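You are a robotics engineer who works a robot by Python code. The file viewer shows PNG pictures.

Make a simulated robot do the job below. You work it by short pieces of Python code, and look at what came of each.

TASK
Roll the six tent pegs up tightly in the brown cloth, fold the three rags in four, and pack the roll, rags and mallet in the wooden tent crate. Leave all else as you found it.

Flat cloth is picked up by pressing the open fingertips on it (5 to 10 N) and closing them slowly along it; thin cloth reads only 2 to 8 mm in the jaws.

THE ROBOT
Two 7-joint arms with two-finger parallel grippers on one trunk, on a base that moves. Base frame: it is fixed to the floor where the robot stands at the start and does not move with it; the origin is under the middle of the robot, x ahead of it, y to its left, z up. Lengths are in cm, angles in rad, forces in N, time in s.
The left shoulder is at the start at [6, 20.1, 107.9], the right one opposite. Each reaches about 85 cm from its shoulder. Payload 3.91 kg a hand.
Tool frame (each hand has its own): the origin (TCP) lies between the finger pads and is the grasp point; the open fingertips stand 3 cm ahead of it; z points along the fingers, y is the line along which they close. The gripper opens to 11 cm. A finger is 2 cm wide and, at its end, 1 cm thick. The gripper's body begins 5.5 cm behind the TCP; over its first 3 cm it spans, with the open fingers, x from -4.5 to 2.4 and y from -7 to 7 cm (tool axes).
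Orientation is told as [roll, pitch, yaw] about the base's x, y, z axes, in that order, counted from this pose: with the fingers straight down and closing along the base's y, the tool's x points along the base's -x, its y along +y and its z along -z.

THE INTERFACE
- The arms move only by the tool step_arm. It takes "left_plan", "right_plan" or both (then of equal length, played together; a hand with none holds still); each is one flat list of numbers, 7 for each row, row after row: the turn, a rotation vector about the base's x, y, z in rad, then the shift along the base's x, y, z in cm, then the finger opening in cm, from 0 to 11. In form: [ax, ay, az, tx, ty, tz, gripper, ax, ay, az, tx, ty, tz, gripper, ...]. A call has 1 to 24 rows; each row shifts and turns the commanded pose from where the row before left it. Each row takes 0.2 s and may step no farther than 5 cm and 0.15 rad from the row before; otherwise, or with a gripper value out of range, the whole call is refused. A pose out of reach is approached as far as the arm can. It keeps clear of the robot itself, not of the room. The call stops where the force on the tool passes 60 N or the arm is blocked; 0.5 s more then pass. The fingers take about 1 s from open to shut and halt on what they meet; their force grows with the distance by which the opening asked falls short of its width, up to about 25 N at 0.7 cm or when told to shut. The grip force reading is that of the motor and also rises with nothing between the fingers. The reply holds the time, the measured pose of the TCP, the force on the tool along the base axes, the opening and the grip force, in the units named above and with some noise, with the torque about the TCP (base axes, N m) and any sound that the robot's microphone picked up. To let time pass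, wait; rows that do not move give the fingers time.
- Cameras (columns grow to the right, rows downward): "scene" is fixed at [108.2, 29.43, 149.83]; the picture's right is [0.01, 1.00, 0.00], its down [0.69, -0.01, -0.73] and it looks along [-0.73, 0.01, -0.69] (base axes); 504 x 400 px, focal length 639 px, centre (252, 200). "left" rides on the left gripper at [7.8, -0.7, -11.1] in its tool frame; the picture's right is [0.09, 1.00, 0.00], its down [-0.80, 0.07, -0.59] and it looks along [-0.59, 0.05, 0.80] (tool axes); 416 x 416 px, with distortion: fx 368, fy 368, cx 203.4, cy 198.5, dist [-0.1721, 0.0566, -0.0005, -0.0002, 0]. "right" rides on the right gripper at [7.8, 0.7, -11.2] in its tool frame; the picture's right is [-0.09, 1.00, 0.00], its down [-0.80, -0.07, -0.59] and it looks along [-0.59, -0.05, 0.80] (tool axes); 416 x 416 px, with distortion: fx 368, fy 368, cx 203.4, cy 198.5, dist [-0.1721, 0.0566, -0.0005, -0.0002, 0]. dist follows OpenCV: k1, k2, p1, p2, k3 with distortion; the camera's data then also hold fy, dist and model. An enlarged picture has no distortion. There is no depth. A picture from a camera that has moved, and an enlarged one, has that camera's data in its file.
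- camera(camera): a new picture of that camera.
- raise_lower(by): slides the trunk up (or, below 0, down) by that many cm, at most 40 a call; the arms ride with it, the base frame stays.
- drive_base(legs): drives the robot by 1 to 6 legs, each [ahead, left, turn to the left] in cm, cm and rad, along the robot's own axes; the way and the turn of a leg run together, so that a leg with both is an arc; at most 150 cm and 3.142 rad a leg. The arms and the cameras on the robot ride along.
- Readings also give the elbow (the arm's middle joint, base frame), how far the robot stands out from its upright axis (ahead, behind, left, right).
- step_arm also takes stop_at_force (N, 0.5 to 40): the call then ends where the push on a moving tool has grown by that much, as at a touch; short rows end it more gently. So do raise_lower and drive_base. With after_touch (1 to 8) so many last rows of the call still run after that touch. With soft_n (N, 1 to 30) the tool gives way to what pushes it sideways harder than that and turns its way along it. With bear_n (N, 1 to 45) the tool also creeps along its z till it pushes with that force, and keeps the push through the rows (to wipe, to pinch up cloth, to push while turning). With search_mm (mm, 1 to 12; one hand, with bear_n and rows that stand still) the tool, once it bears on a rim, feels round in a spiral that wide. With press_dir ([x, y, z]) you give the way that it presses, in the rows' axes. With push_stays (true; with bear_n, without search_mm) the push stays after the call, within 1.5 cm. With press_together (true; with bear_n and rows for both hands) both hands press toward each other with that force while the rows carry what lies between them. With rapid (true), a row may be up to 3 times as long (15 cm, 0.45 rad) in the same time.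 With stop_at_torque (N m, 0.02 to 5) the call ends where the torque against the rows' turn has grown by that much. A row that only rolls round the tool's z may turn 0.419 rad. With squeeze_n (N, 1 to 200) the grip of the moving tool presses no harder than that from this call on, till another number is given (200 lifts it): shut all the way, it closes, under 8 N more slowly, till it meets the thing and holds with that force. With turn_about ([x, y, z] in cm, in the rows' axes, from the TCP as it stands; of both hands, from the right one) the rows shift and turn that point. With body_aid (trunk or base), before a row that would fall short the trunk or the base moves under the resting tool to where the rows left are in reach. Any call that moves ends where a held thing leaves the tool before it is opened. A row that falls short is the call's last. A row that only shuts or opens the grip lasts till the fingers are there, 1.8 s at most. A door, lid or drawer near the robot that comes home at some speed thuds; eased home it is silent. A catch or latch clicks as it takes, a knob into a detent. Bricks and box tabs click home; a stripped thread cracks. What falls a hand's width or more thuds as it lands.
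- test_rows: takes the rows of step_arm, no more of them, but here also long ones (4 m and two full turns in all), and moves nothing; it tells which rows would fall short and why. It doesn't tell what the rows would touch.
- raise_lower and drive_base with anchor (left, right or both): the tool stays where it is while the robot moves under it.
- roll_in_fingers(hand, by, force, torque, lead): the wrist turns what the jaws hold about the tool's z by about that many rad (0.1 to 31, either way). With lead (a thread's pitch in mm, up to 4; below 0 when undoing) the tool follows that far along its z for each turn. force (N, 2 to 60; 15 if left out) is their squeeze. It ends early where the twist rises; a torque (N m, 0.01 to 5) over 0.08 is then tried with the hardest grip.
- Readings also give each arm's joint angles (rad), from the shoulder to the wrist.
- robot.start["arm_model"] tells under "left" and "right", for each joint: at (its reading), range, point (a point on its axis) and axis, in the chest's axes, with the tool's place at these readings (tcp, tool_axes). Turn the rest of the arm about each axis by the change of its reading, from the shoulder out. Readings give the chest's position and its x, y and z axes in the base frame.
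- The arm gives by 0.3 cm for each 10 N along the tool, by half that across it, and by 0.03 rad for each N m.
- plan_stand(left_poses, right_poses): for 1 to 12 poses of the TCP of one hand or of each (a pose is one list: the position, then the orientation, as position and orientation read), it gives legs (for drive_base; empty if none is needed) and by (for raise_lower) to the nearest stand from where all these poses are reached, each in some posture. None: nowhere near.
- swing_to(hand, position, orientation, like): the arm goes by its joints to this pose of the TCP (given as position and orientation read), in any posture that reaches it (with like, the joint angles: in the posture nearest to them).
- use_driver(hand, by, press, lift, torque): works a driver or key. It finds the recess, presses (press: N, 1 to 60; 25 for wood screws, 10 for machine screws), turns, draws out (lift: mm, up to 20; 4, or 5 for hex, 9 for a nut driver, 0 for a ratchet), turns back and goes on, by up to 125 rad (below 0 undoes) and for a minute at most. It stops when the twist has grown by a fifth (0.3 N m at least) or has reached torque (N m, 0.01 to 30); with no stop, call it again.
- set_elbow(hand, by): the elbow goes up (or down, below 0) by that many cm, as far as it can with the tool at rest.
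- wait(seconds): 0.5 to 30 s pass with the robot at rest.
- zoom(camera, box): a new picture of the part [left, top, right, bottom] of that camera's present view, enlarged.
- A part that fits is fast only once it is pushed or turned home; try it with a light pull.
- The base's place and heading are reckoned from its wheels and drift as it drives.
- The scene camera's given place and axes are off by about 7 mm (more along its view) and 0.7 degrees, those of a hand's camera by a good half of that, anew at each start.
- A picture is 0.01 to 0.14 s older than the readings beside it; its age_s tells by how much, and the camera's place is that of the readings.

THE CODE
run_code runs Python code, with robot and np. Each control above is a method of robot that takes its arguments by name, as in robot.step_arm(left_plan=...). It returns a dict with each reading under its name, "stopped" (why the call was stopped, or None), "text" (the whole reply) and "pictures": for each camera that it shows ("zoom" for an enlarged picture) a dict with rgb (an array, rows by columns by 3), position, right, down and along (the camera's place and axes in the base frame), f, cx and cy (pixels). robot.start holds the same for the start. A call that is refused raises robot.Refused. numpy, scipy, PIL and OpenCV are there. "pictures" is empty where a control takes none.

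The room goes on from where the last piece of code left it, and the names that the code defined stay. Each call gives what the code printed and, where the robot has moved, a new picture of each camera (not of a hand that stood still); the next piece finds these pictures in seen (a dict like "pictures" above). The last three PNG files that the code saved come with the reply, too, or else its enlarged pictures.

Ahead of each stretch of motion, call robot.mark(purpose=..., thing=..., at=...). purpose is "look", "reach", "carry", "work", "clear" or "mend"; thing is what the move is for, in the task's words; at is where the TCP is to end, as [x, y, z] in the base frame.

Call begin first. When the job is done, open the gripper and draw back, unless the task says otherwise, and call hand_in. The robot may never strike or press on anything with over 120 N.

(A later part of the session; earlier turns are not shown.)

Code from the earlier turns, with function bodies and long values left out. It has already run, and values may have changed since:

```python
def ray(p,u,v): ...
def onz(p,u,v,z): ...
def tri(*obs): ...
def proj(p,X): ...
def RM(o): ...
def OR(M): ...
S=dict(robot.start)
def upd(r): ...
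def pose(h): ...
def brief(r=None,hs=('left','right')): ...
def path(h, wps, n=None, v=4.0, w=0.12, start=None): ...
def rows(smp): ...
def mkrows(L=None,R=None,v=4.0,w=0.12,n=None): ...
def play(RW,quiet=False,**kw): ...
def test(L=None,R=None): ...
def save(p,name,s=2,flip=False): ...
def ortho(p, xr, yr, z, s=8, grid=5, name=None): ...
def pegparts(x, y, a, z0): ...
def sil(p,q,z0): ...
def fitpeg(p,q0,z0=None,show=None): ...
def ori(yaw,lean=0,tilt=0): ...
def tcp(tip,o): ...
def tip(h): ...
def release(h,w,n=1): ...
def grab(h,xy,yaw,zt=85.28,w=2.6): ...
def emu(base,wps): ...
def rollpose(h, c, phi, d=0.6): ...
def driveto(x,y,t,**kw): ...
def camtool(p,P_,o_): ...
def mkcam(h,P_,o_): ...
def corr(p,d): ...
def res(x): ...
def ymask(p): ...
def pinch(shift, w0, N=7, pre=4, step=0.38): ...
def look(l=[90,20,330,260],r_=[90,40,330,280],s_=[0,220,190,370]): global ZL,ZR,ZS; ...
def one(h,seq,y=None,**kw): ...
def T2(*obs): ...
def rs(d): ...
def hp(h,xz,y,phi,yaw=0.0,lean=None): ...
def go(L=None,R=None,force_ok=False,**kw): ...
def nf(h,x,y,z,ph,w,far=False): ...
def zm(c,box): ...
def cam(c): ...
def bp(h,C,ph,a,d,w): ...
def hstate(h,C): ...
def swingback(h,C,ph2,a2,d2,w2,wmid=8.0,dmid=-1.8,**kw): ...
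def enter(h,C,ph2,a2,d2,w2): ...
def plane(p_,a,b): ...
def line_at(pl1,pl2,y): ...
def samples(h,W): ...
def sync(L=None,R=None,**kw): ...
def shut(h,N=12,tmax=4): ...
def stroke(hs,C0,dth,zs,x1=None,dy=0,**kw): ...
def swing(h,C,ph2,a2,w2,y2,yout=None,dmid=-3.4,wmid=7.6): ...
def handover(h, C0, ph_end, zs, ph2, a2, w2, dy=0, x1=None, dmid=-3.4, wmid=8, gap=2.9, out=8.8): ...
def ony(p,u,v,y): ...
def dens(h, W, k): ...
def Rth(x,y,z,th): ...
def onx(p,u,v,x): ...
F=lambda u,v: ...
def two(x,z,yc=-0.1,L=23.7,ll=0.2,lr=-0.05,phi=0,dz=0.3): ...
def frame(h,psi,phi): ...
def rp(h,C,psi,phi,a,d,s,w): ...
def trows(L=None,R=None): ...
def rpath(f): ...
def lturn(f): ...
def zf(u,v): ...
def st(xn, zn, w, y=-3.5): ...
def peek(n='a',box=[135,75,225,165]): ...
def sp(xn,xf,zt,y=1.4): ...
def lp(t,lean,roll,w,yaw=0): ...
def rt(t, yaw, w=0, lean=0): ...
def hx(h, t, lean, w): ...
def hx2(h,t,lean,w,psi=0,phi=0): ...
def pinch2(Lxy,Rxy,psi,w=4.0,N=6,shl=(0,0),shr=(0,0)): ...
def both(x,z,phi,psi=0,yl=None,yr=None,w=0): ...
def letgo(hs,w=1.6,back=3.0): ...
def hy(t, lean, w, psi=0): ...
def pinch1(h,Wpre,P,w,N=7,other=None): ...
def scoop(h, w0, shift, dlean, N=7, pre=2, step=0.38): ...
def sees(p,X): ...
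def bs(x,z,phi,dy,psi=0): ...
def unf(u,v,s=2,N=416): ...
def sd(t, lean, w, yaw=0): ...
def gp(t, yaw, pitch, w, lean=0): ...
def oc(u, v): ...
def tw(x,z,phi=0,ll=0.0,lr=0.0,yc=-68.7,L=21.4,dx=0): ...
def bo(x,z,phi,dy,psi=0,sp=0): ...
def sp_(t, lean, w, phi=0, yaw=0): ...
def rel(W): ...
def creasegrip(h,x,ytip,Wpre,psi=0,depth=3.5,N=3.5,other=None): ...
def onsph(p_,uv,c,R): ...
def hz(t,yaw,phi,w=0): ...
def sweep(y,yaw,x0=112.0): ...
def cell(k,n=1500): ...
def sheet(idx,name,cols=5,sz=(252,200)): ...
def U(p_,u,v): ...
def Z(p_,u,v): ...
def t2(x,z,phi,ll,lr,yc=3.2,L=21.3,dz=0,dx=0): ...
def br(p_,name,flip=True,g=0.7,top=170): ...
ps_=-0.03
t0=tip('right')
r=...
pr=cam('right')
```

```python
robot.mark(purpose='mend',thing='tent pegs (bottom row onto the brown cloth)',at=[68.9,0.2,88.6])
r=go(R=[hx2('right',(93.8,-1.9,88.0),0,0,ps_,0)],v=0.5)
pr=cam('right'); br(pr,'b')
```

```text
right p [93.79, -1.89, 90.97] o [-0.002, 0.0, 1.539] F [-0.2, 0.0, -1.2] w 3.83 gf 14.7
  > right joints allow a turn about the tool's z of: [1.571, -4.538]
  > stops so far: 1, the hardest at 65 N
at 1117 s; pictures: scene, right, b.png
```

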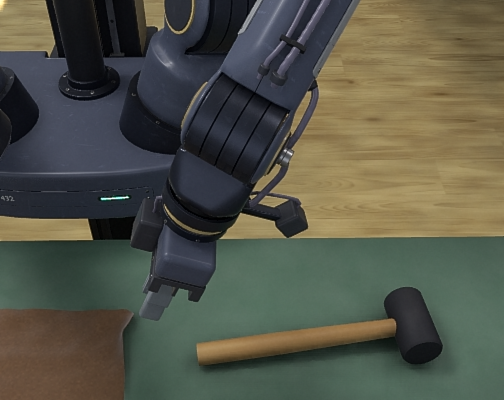

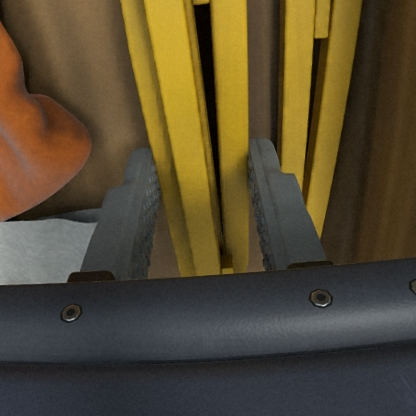

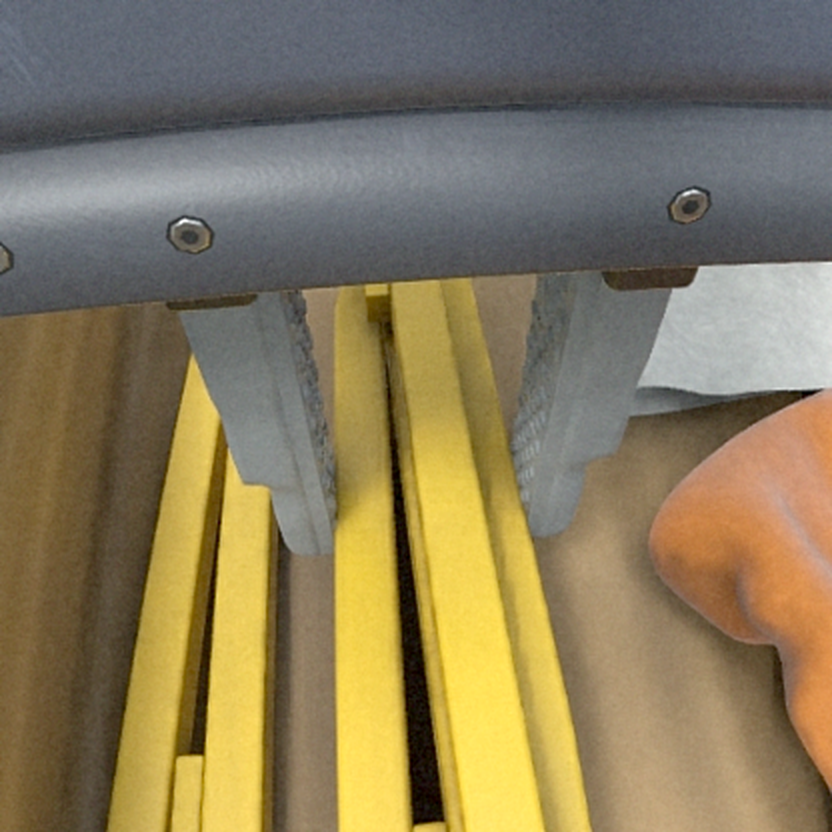

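```python
WR=[hx2('right',(93.3,-1.7,92),0,0,-0.03,0),hx2('right',(90.5,-1.4,95),0,0,-0.025,0),hx2('right',(82,-0.8,95.2),0,0,-0.02,0),hx2('right',(74,-0.2,92),0,0,-0.01,0),hx2('right',(69.3,0.2,88),0,0,0,0),hx2('right',(68.9,0.2,86.6),0,0,0,0)]
r=go(R=WR,v=1.8)
pr=cam('right'); pl=cam('left'); ps=cam('scene')
ortho(pl,(52,88),(-16,20),85.3,s=22,grid=2,name='a'); br(pr,'b'); z=zm('scene',[0,270,162,400]); save(z,'c')
```

```text
right p [68.87, 0.2, 89.62] o [0.003, -0.002, 1.567] F [0.1, -0.2, -1.3] w 3.83 gf 15.4
  > right joints allow a turn about the tool's z of: [2.094, -4.712]
  > stops so far: 1, the hardest at 65 N
at 1125 s; pictures: scene, right, a.png, b.png, c.png
```

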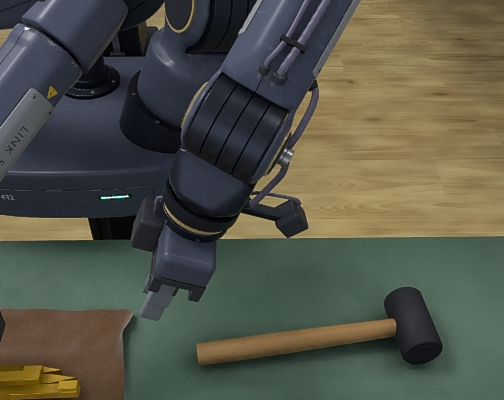

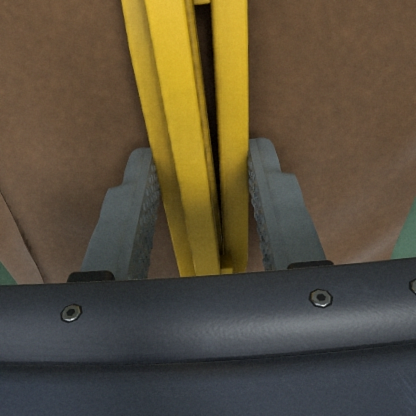

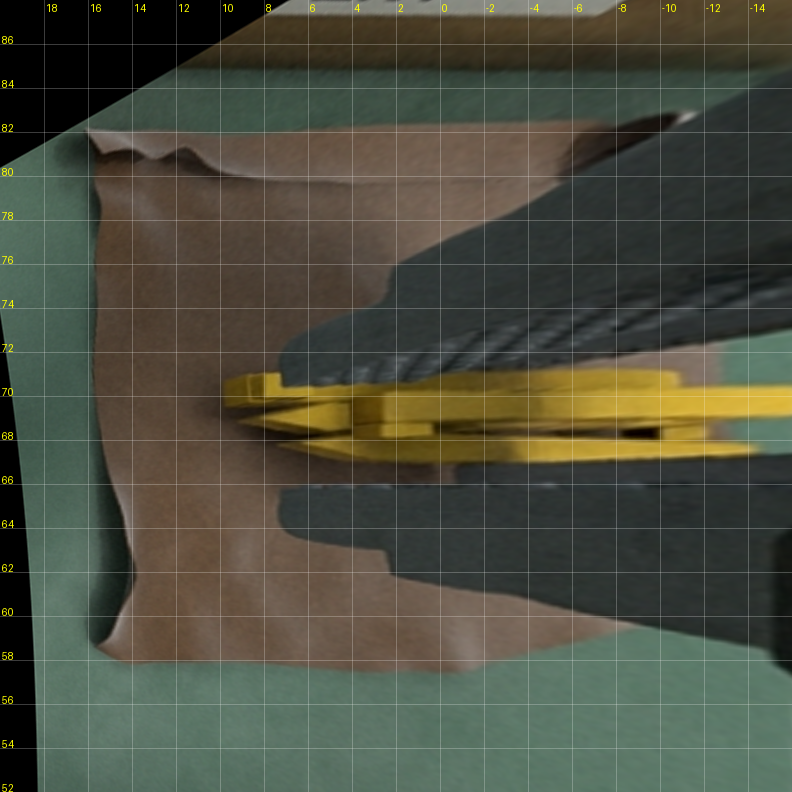

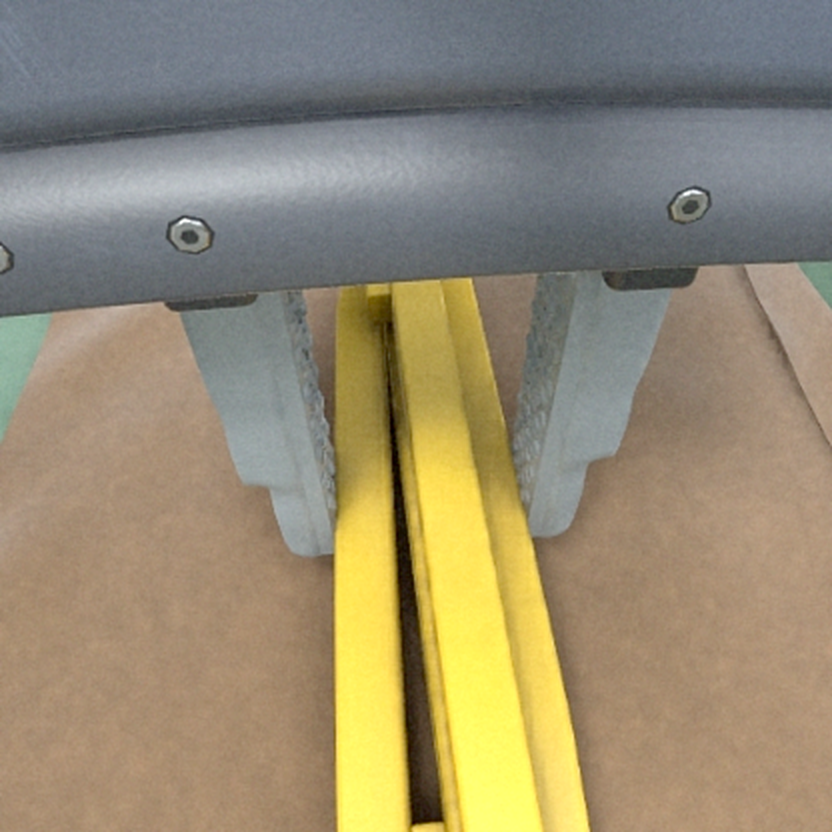

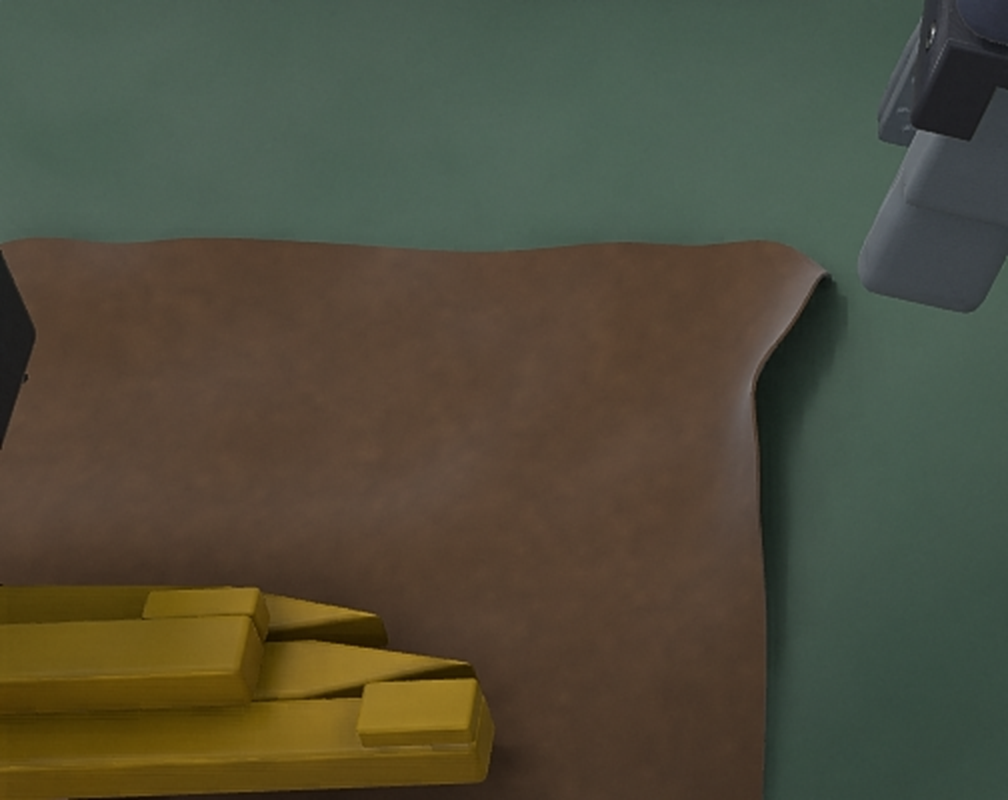

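```python
r=go(R=[hx2('right',(68.9,1.05,86.1),0,0,0,0)],v=0.6,quiet=True)
r=go(R=[hx2('right',(68.9,1.05,85.3),0,0,0,0)],v=0.2,stop_at_force=2.5)
print(tip('right'))
r=play({'right':[[0,0,0,0,0,0,4.2],[0,0,0,0,0,0,4.2],[0,0,0,0,0,0,4.6],[0,0,0,0,0,0.5,4.6]]},squeeze_n=200,quiet=True)
r=go(R=[hx2('right',(69.0,0.3,87.0),0,4.6,0,0),hx2('right',(69.3,-0.7,86.95),0,3.0,0,0)],v=0.8)
pr=cam('right'); br(pr,'b'); ortho(pr,(62,76),(-12,12),87.6,s=40,grid=1,name='o'); z=zm('scene',[0,270,162,400]); save(z,'c')
```

```text
right p [68.94, 1.07, 88.34] o [0.003, -0.004, 1.576] F [-0.5, 0.0, -1.3] w 3.83 gf 15.1
  > right joints allow a turn about the tool's z of: [1.92, -4.712]
  > stops so far: 1, the hardest at 65 N
[68.931  1.082 85.34 ]
right p [69.28, -0.68, 89.95] o [0.002, 0.0, 1.571] F [0.0, 0.4, -0.3] w 3.04 gf 0.1
  > right joints allow a turn about the tool's z of: [2.094, -4.538]
  > stops so far: 1, the hardest at 65 N
at 1132 s; pictures: scene, right, b.png, o.png, c.png
```

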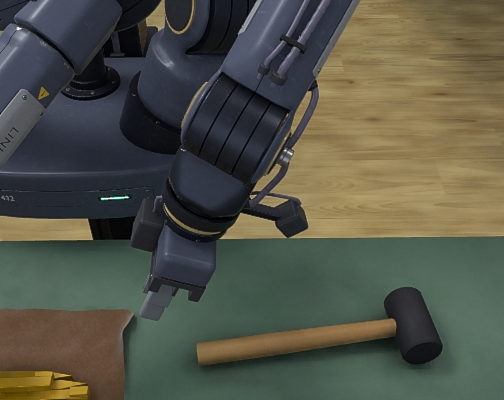

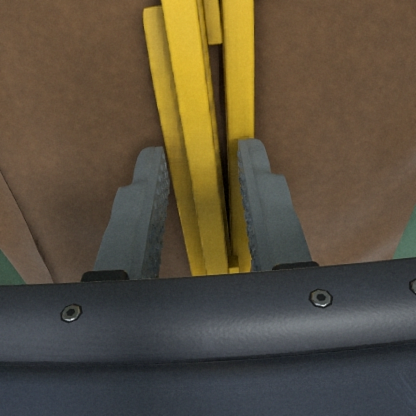

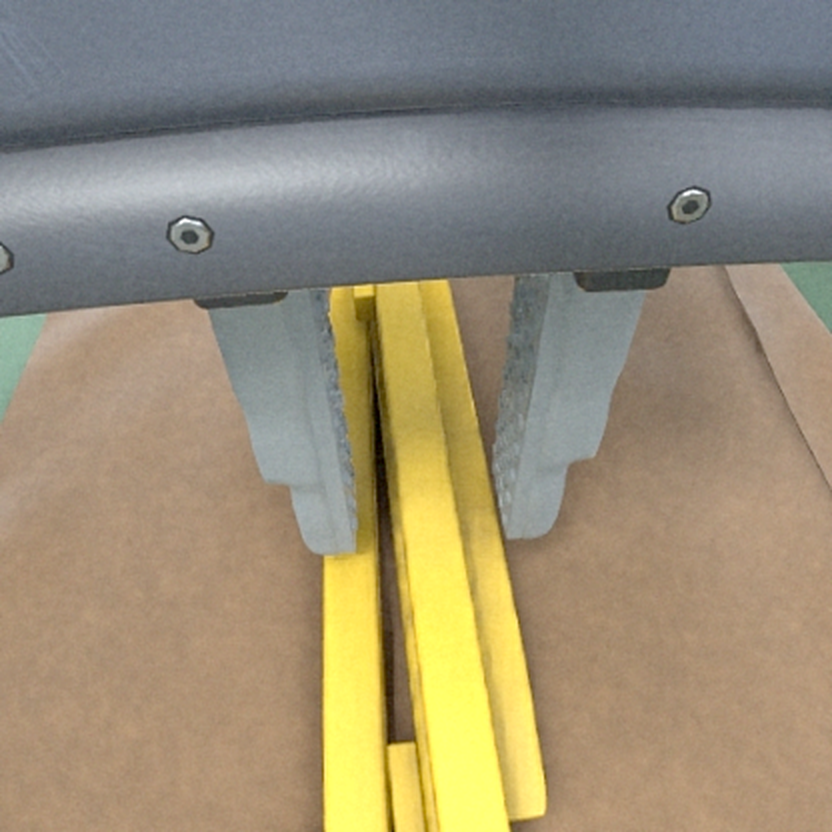

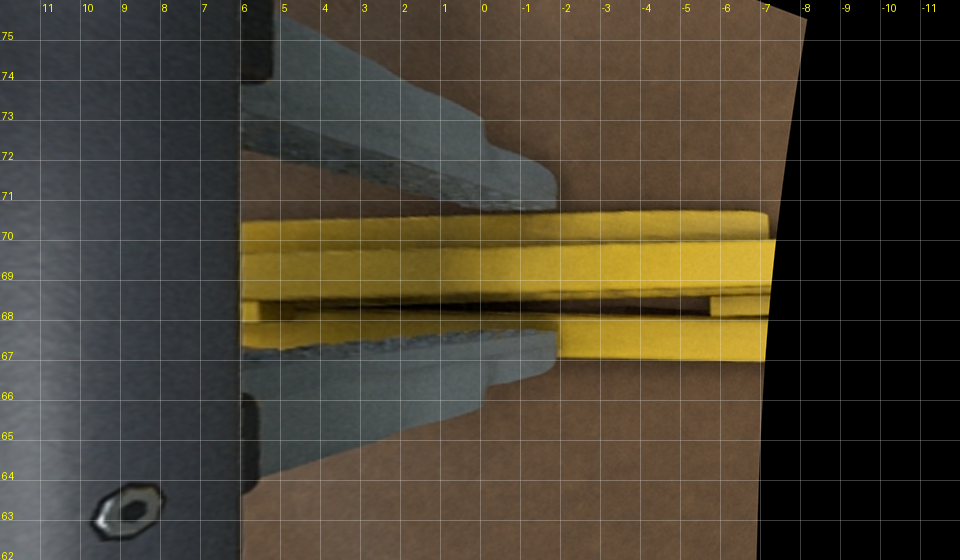

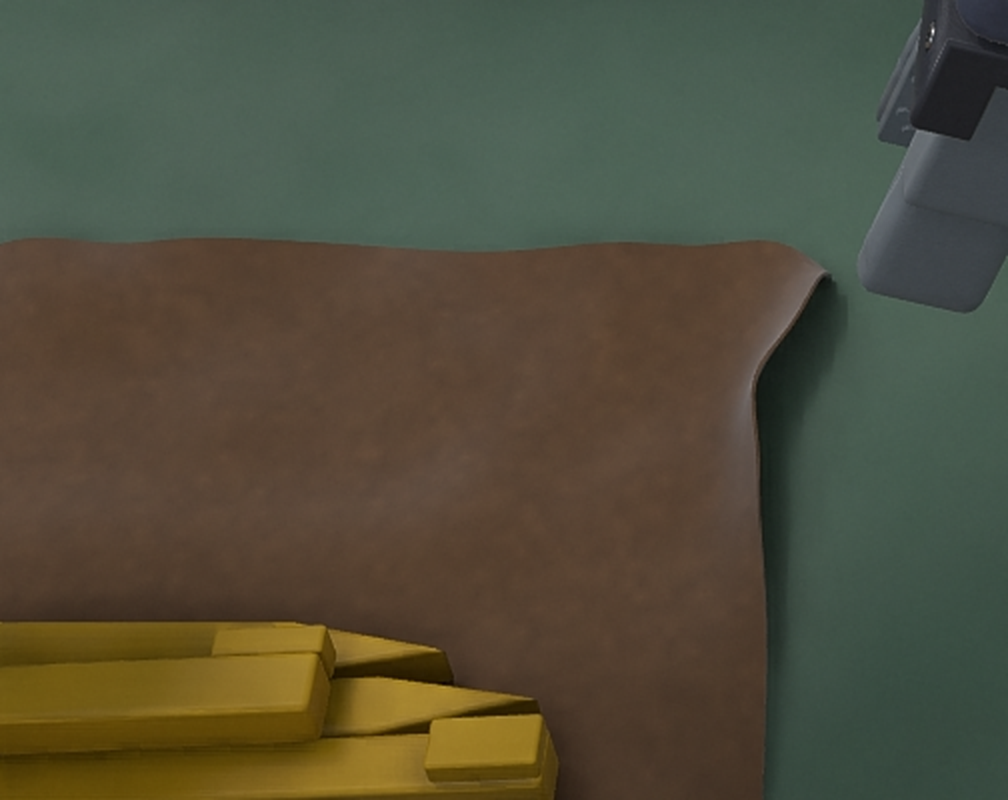

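```python
r=go(R=[hx2('right',(69.25,-0.7,86.68),0,2.0,0.025,0)],n=1,quiet=True)
r=shut('right',20)
if 0.9<S['right_gripper_width']<1.4:
    robot.mark(purpose='mend',thing='tent pegs (make the top row)',at=[92.3,1.8,89.1])
    WR=[hx2('right',(69.8,-0.6,89),0,0,0.025,0),hx2('right',(75,0,93.5),0,0,0.01,0),hx2('right',(82,0.8,95.2),0,0,-0.01,0),hx2('right',(89.5,1.5,95),0,0,-0.03,0),hx2('right',(92.2,1.8,92),0,0,-0.045,0),hx2('right',(92.3,1.8,87.6),0,0,-0.045,0)]
    r=go(R=WR,v=2.6)
    pr=cam('right'); br(pr,'b'); ortho(pr,(84,98),(-8,14),87.0,s=40,grid=1,name='o')
```

```text
right p [69.17, -0.65, 89.64] o [-0.005, -0.003, 1.594] F [-0.3, 0.0, -0.1] w 1.1 gf 17.2
  > right joints allow a turn about the tool's z of: [2.094, -4.538]
  > stops so far: 1, the hardest at 65 N
right p [92.38, 1.74, 90.49] o [0.005, 0.002, 1.524] F [0.2, -0.3, -0.7] w 1.1 gf 17.1
  > right joints allow a turn about the tool's z of: [1.396, -4.712]
  > stops so far: 1, the hardest at 65 N
at 1137 s; pictures: scene, right, b.png, o.png
```

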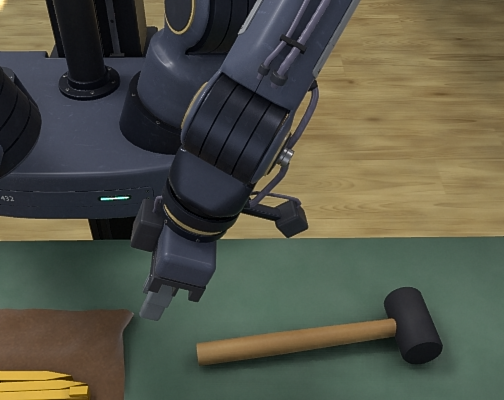

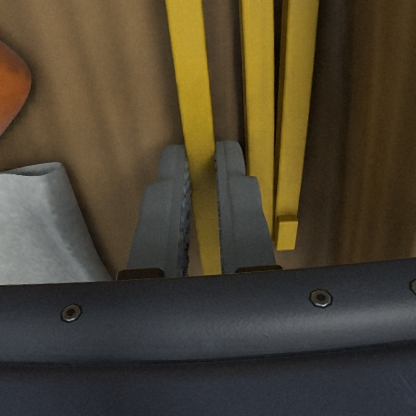

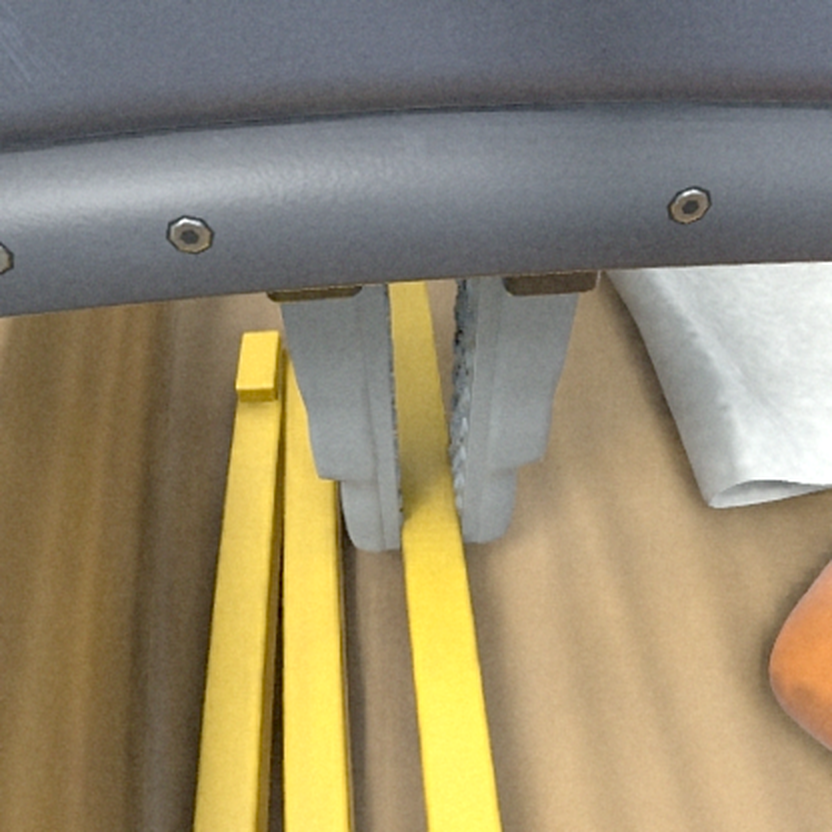

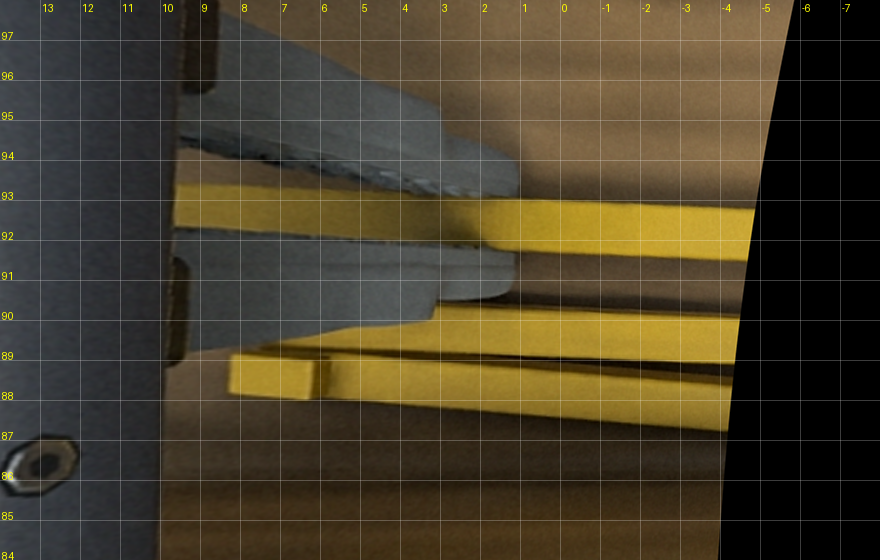

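```python
ps_=-0.045
r=go(R=[hx2('right',(92.35,1.8,86.12),0,0,ps_,0)],v=0.5,quiet=True)
r=play({'right':[[0,0,0,0.05,0,0,1.6],[0,0,0,0,0,0,1.6],[0,0,0,0,0,0.7,1.6],[0,0,0,0,0,0.8,1.6]]},squeeze_n=200,quiet=True)
r=go(R=[hx2('right',(91.15,-0.7,87.7),0,5.0,ps_,0)],n=4,quiet=True)
r=go(R=[hx2('right',(91.15,-0.7,86.86),0,5.0,ps_,0)],n=3)
if S['right_contact_force'][2]>0.8:
    r=play({'right':[[0,0,0,0.05,0.5,0,5.0]]*4+[[0,0,0,0.35,0,0,5.0]]*4})
    t0=tip('right')
    r=go(R=[hx2('right',(t0[0],t0[1],87.45),0,5.0,ps_,0),hx2('right',(91.35,1.0,87.5),0,5.2,ps_,0)],n=3,quiet=True)
pr=cam('right'); br(pr,'b'); ortho(pr,(84,98),(-8,14),87.0,s=40,grid=1,name='o')
```

```text
right p [91.16, -0.64, 89.97] o [0.0, 0.0, 1.525] F [0.4, -0.7, 2.3] w 4.99 gf 0.2
  > right joints allow a turn about the tool's z of: [1.571, -4.538]
  > stops so far: 1, the hardest at 65 N
right p [92.72, 1.34, 89.96] o [0.004, 0.0, 1.524] F [-1.0, 0.5, 2.3] w 4.99 gf 0.7
  > right joints allow a turn about the tool's z of: [1.396, -4.538]
  > stops so far: 1, the hardest at 65 N
at 1145 s; pictures: scene, right, b.png, o.png
```

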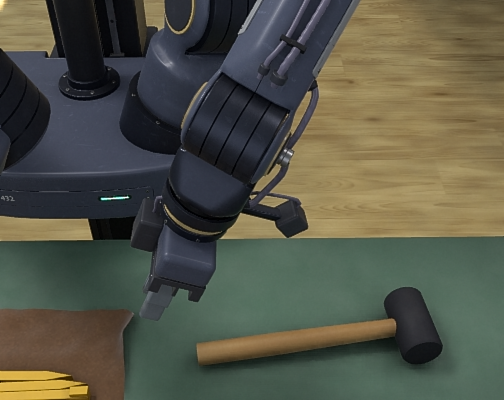

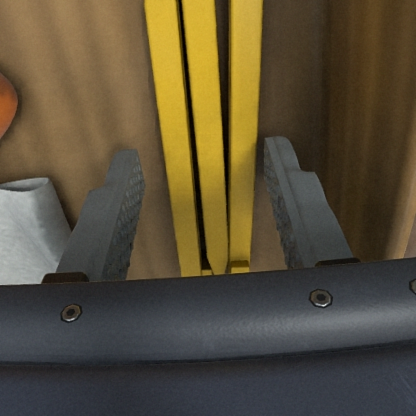

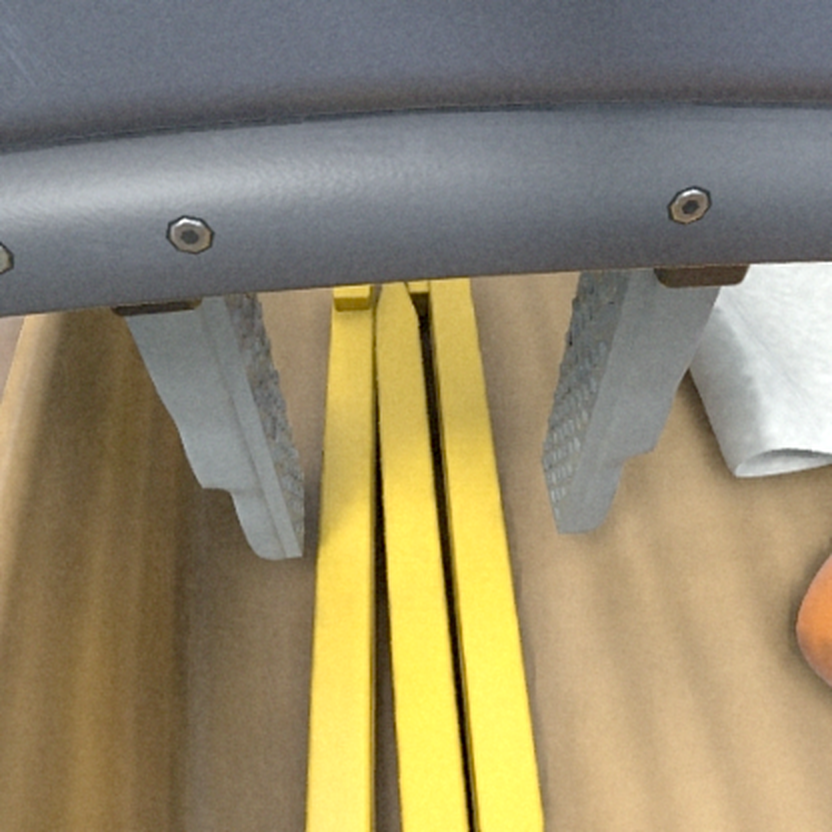

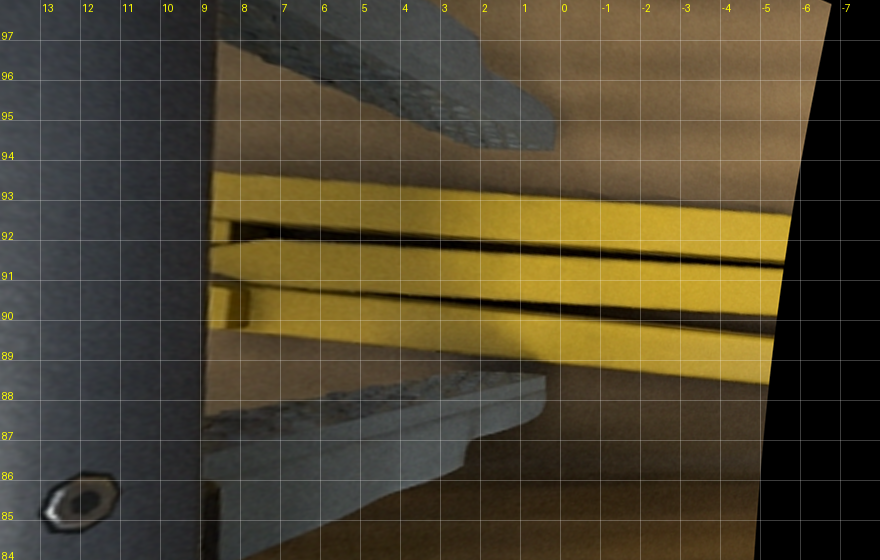

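```python
ps_=-0.08
r=go(R=[hx2('right',(91.15,1.3,86.05),0,5.2,ps_,0)],v=0.5,stop_at_force=4,quiet=True)
if not r['stopped']:
    r=play({'right':[[0,0,0,0,0,0,w] for w in (4.7,4.2,3.7,0)]},squeeze_n=16,quiet=True)
    r=upd(robot.wait(seconds=0.5));brief(r,('right',))
    robot.mark(purpose='mend',thing='tent pegs (top row onto the bottom row)',at=[68.9,0.2,89.7])
    r=go(R=[hx2('right',(91.15,1.3,88.0),0,0,ps_,0)],v=0.7)
    if 3.3<S['right_gripper_width']<4.3 and S['right_contact_force'][2]<-0.5:
        WR=[hx2('right',(90.8,1.2,92),0,0,-0.07,0),hx2('right',(88.5,1.0,95),0,0,-0.06,0),hx2('right',(82,0.8,95.2),0,0,-0.04,0),hx2('right',(74,0.4,92.5),0,0,-0.02,0),hx2('right',(69.4,0.2,89.5),0,0,0,0),hx2('right',(68.9,0.2,88.0),0,0,0,0)]
        r=go(R=WR,v=2.0)
pr=cam('right'); pl=cam('left'); br(pr,'b'); z=zm('left',[140,60,300,220]); br(z,'a'); z=zm('scene',[0,300,126,400]); save(z,'c')
```

```text
right p [91.15, 1.35, 89.1] o [0.004, -0.002, 1.489] F [-0.1, 0.5, 2.3] w 3.97 gf 13.8
  > stops so far: 1, the hardest at 65 N
right p [91.15, 1.27, 90.94] o [-0.004, -0.003, 1.489] F [0.0, 0.2, -1.0] w 3.97 gf 14.1
  > right joints allow a turn about the tool's z of: [1.571, -4.712]
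  > stops so far: 1, the hardest at 65 N
right p [68.86, 0.26, 91.0] o [0.002, 0.005, 1.571] F [-0.1, -0.3, -0.5] w 3.97 gf 14.1
  > right joints allow a turn about the tool's z of: [1.92, -4.712]
  > stops so far: 1, the hardest at 65 N
at 1159 s; pictures: scene, right, b.png, a.png, c.png
```

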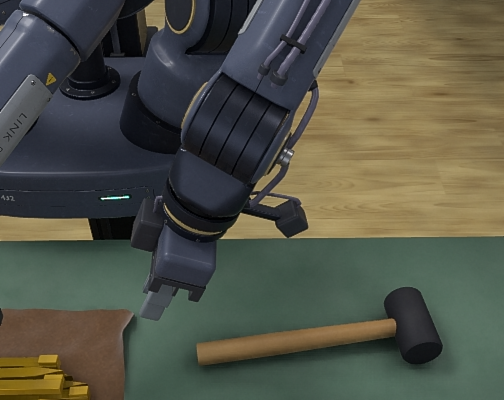

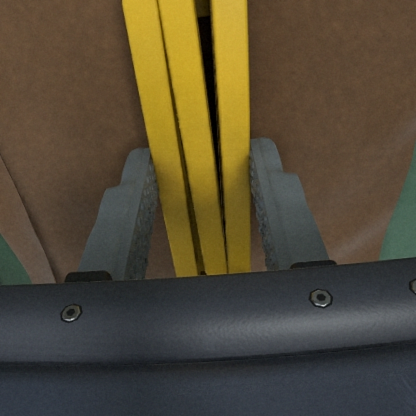

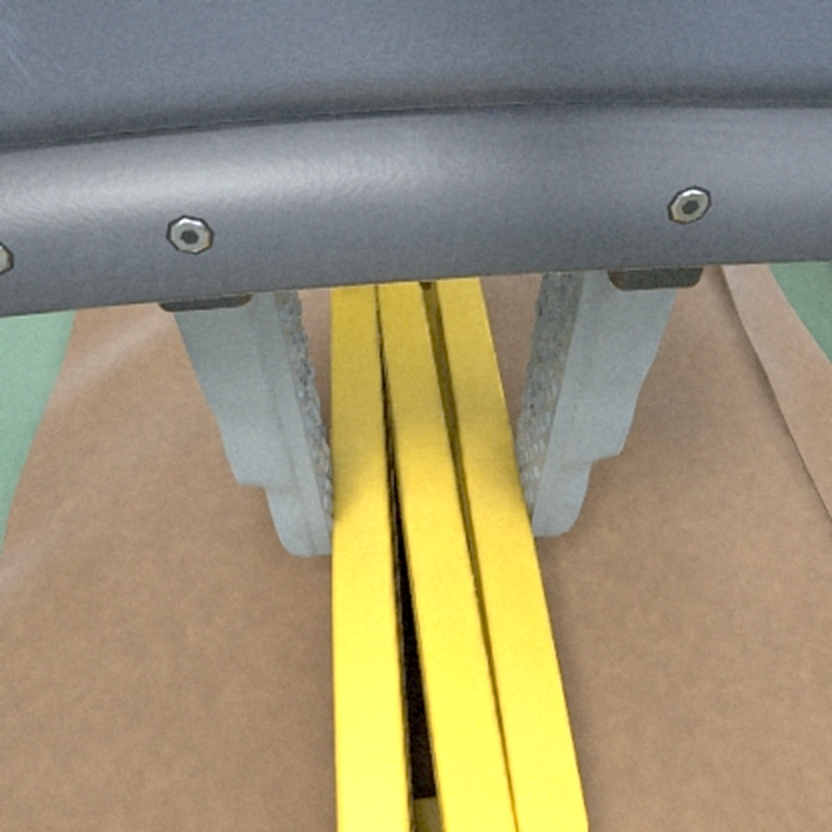

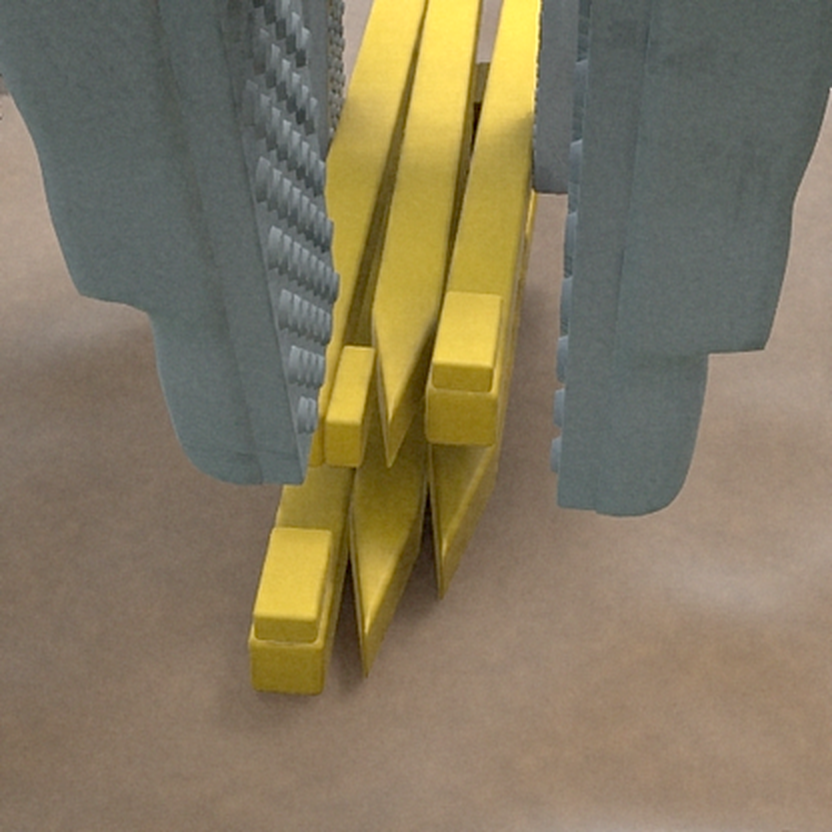

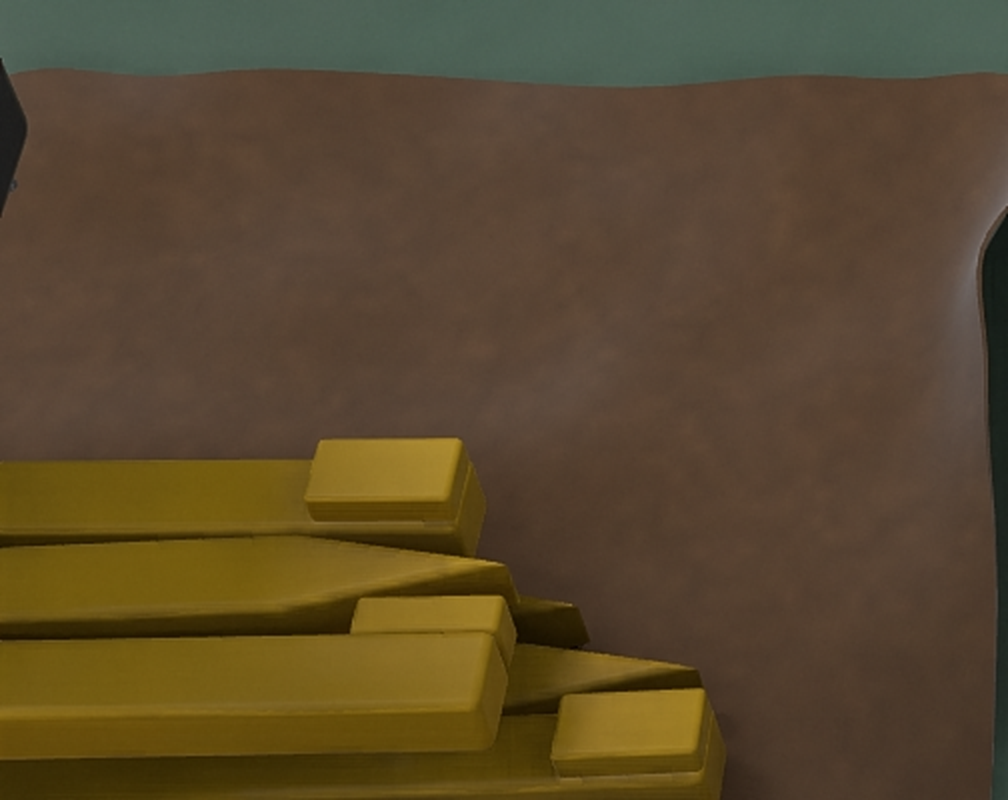

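```python
a=onz(z,490,700,88.95);b=onz(z,553,755,87.05);c=onz(z,700,755,87.05);print(a,b,c)
dy=min(0,b[1]-0.25-a[1]);print(dy)
r=go(R=[hx2('right',(68.88,0.2+dy,87.2),0,0,0,0)],v=0.5,quiet=True)
r=go(R=[hx2('right',(68.88,0.2+dy,86.55),0,0,0,0)],v=0.2,stop_at_force=2.5)
print(tip('right'))
r=play({'right':[[0,0,0,0,0,0,4.1],[0,0,0,0,0,0,4.1],[0,0,0,0,0,0,4.1],[0,0,0,0,0,0,4.5],[0,0,0,0,0,0,4.5]]},squeeze_n=200,quiet=True)
pr=cam('right'); pl=cam('left'); br(pr,'b'); z=zm('left',[140,60,300,220]); br(z,'a'); z=zm('scene',[0,300,126,400]); save(z,'c')
```

```text
[80.809 17.662 88.95 ] [81.354 19.02  87.05 ] [81.424 22.636 87.05 ]
0
right p [68.9, 0.17, 89.56] o [-0.005, -0.002, 1.571] F [-0.1, -0.1, -0.5] w 3.97 gf 13.8
  > right joints allow a turn about the tool's z of: [2.094, -4.712]
  > stops so far: 1, the hardest at 65 N
[68.915  0.176 86.56 ]
at 1165 s; pictures: scene, right, b.png, a.png, c.png
```

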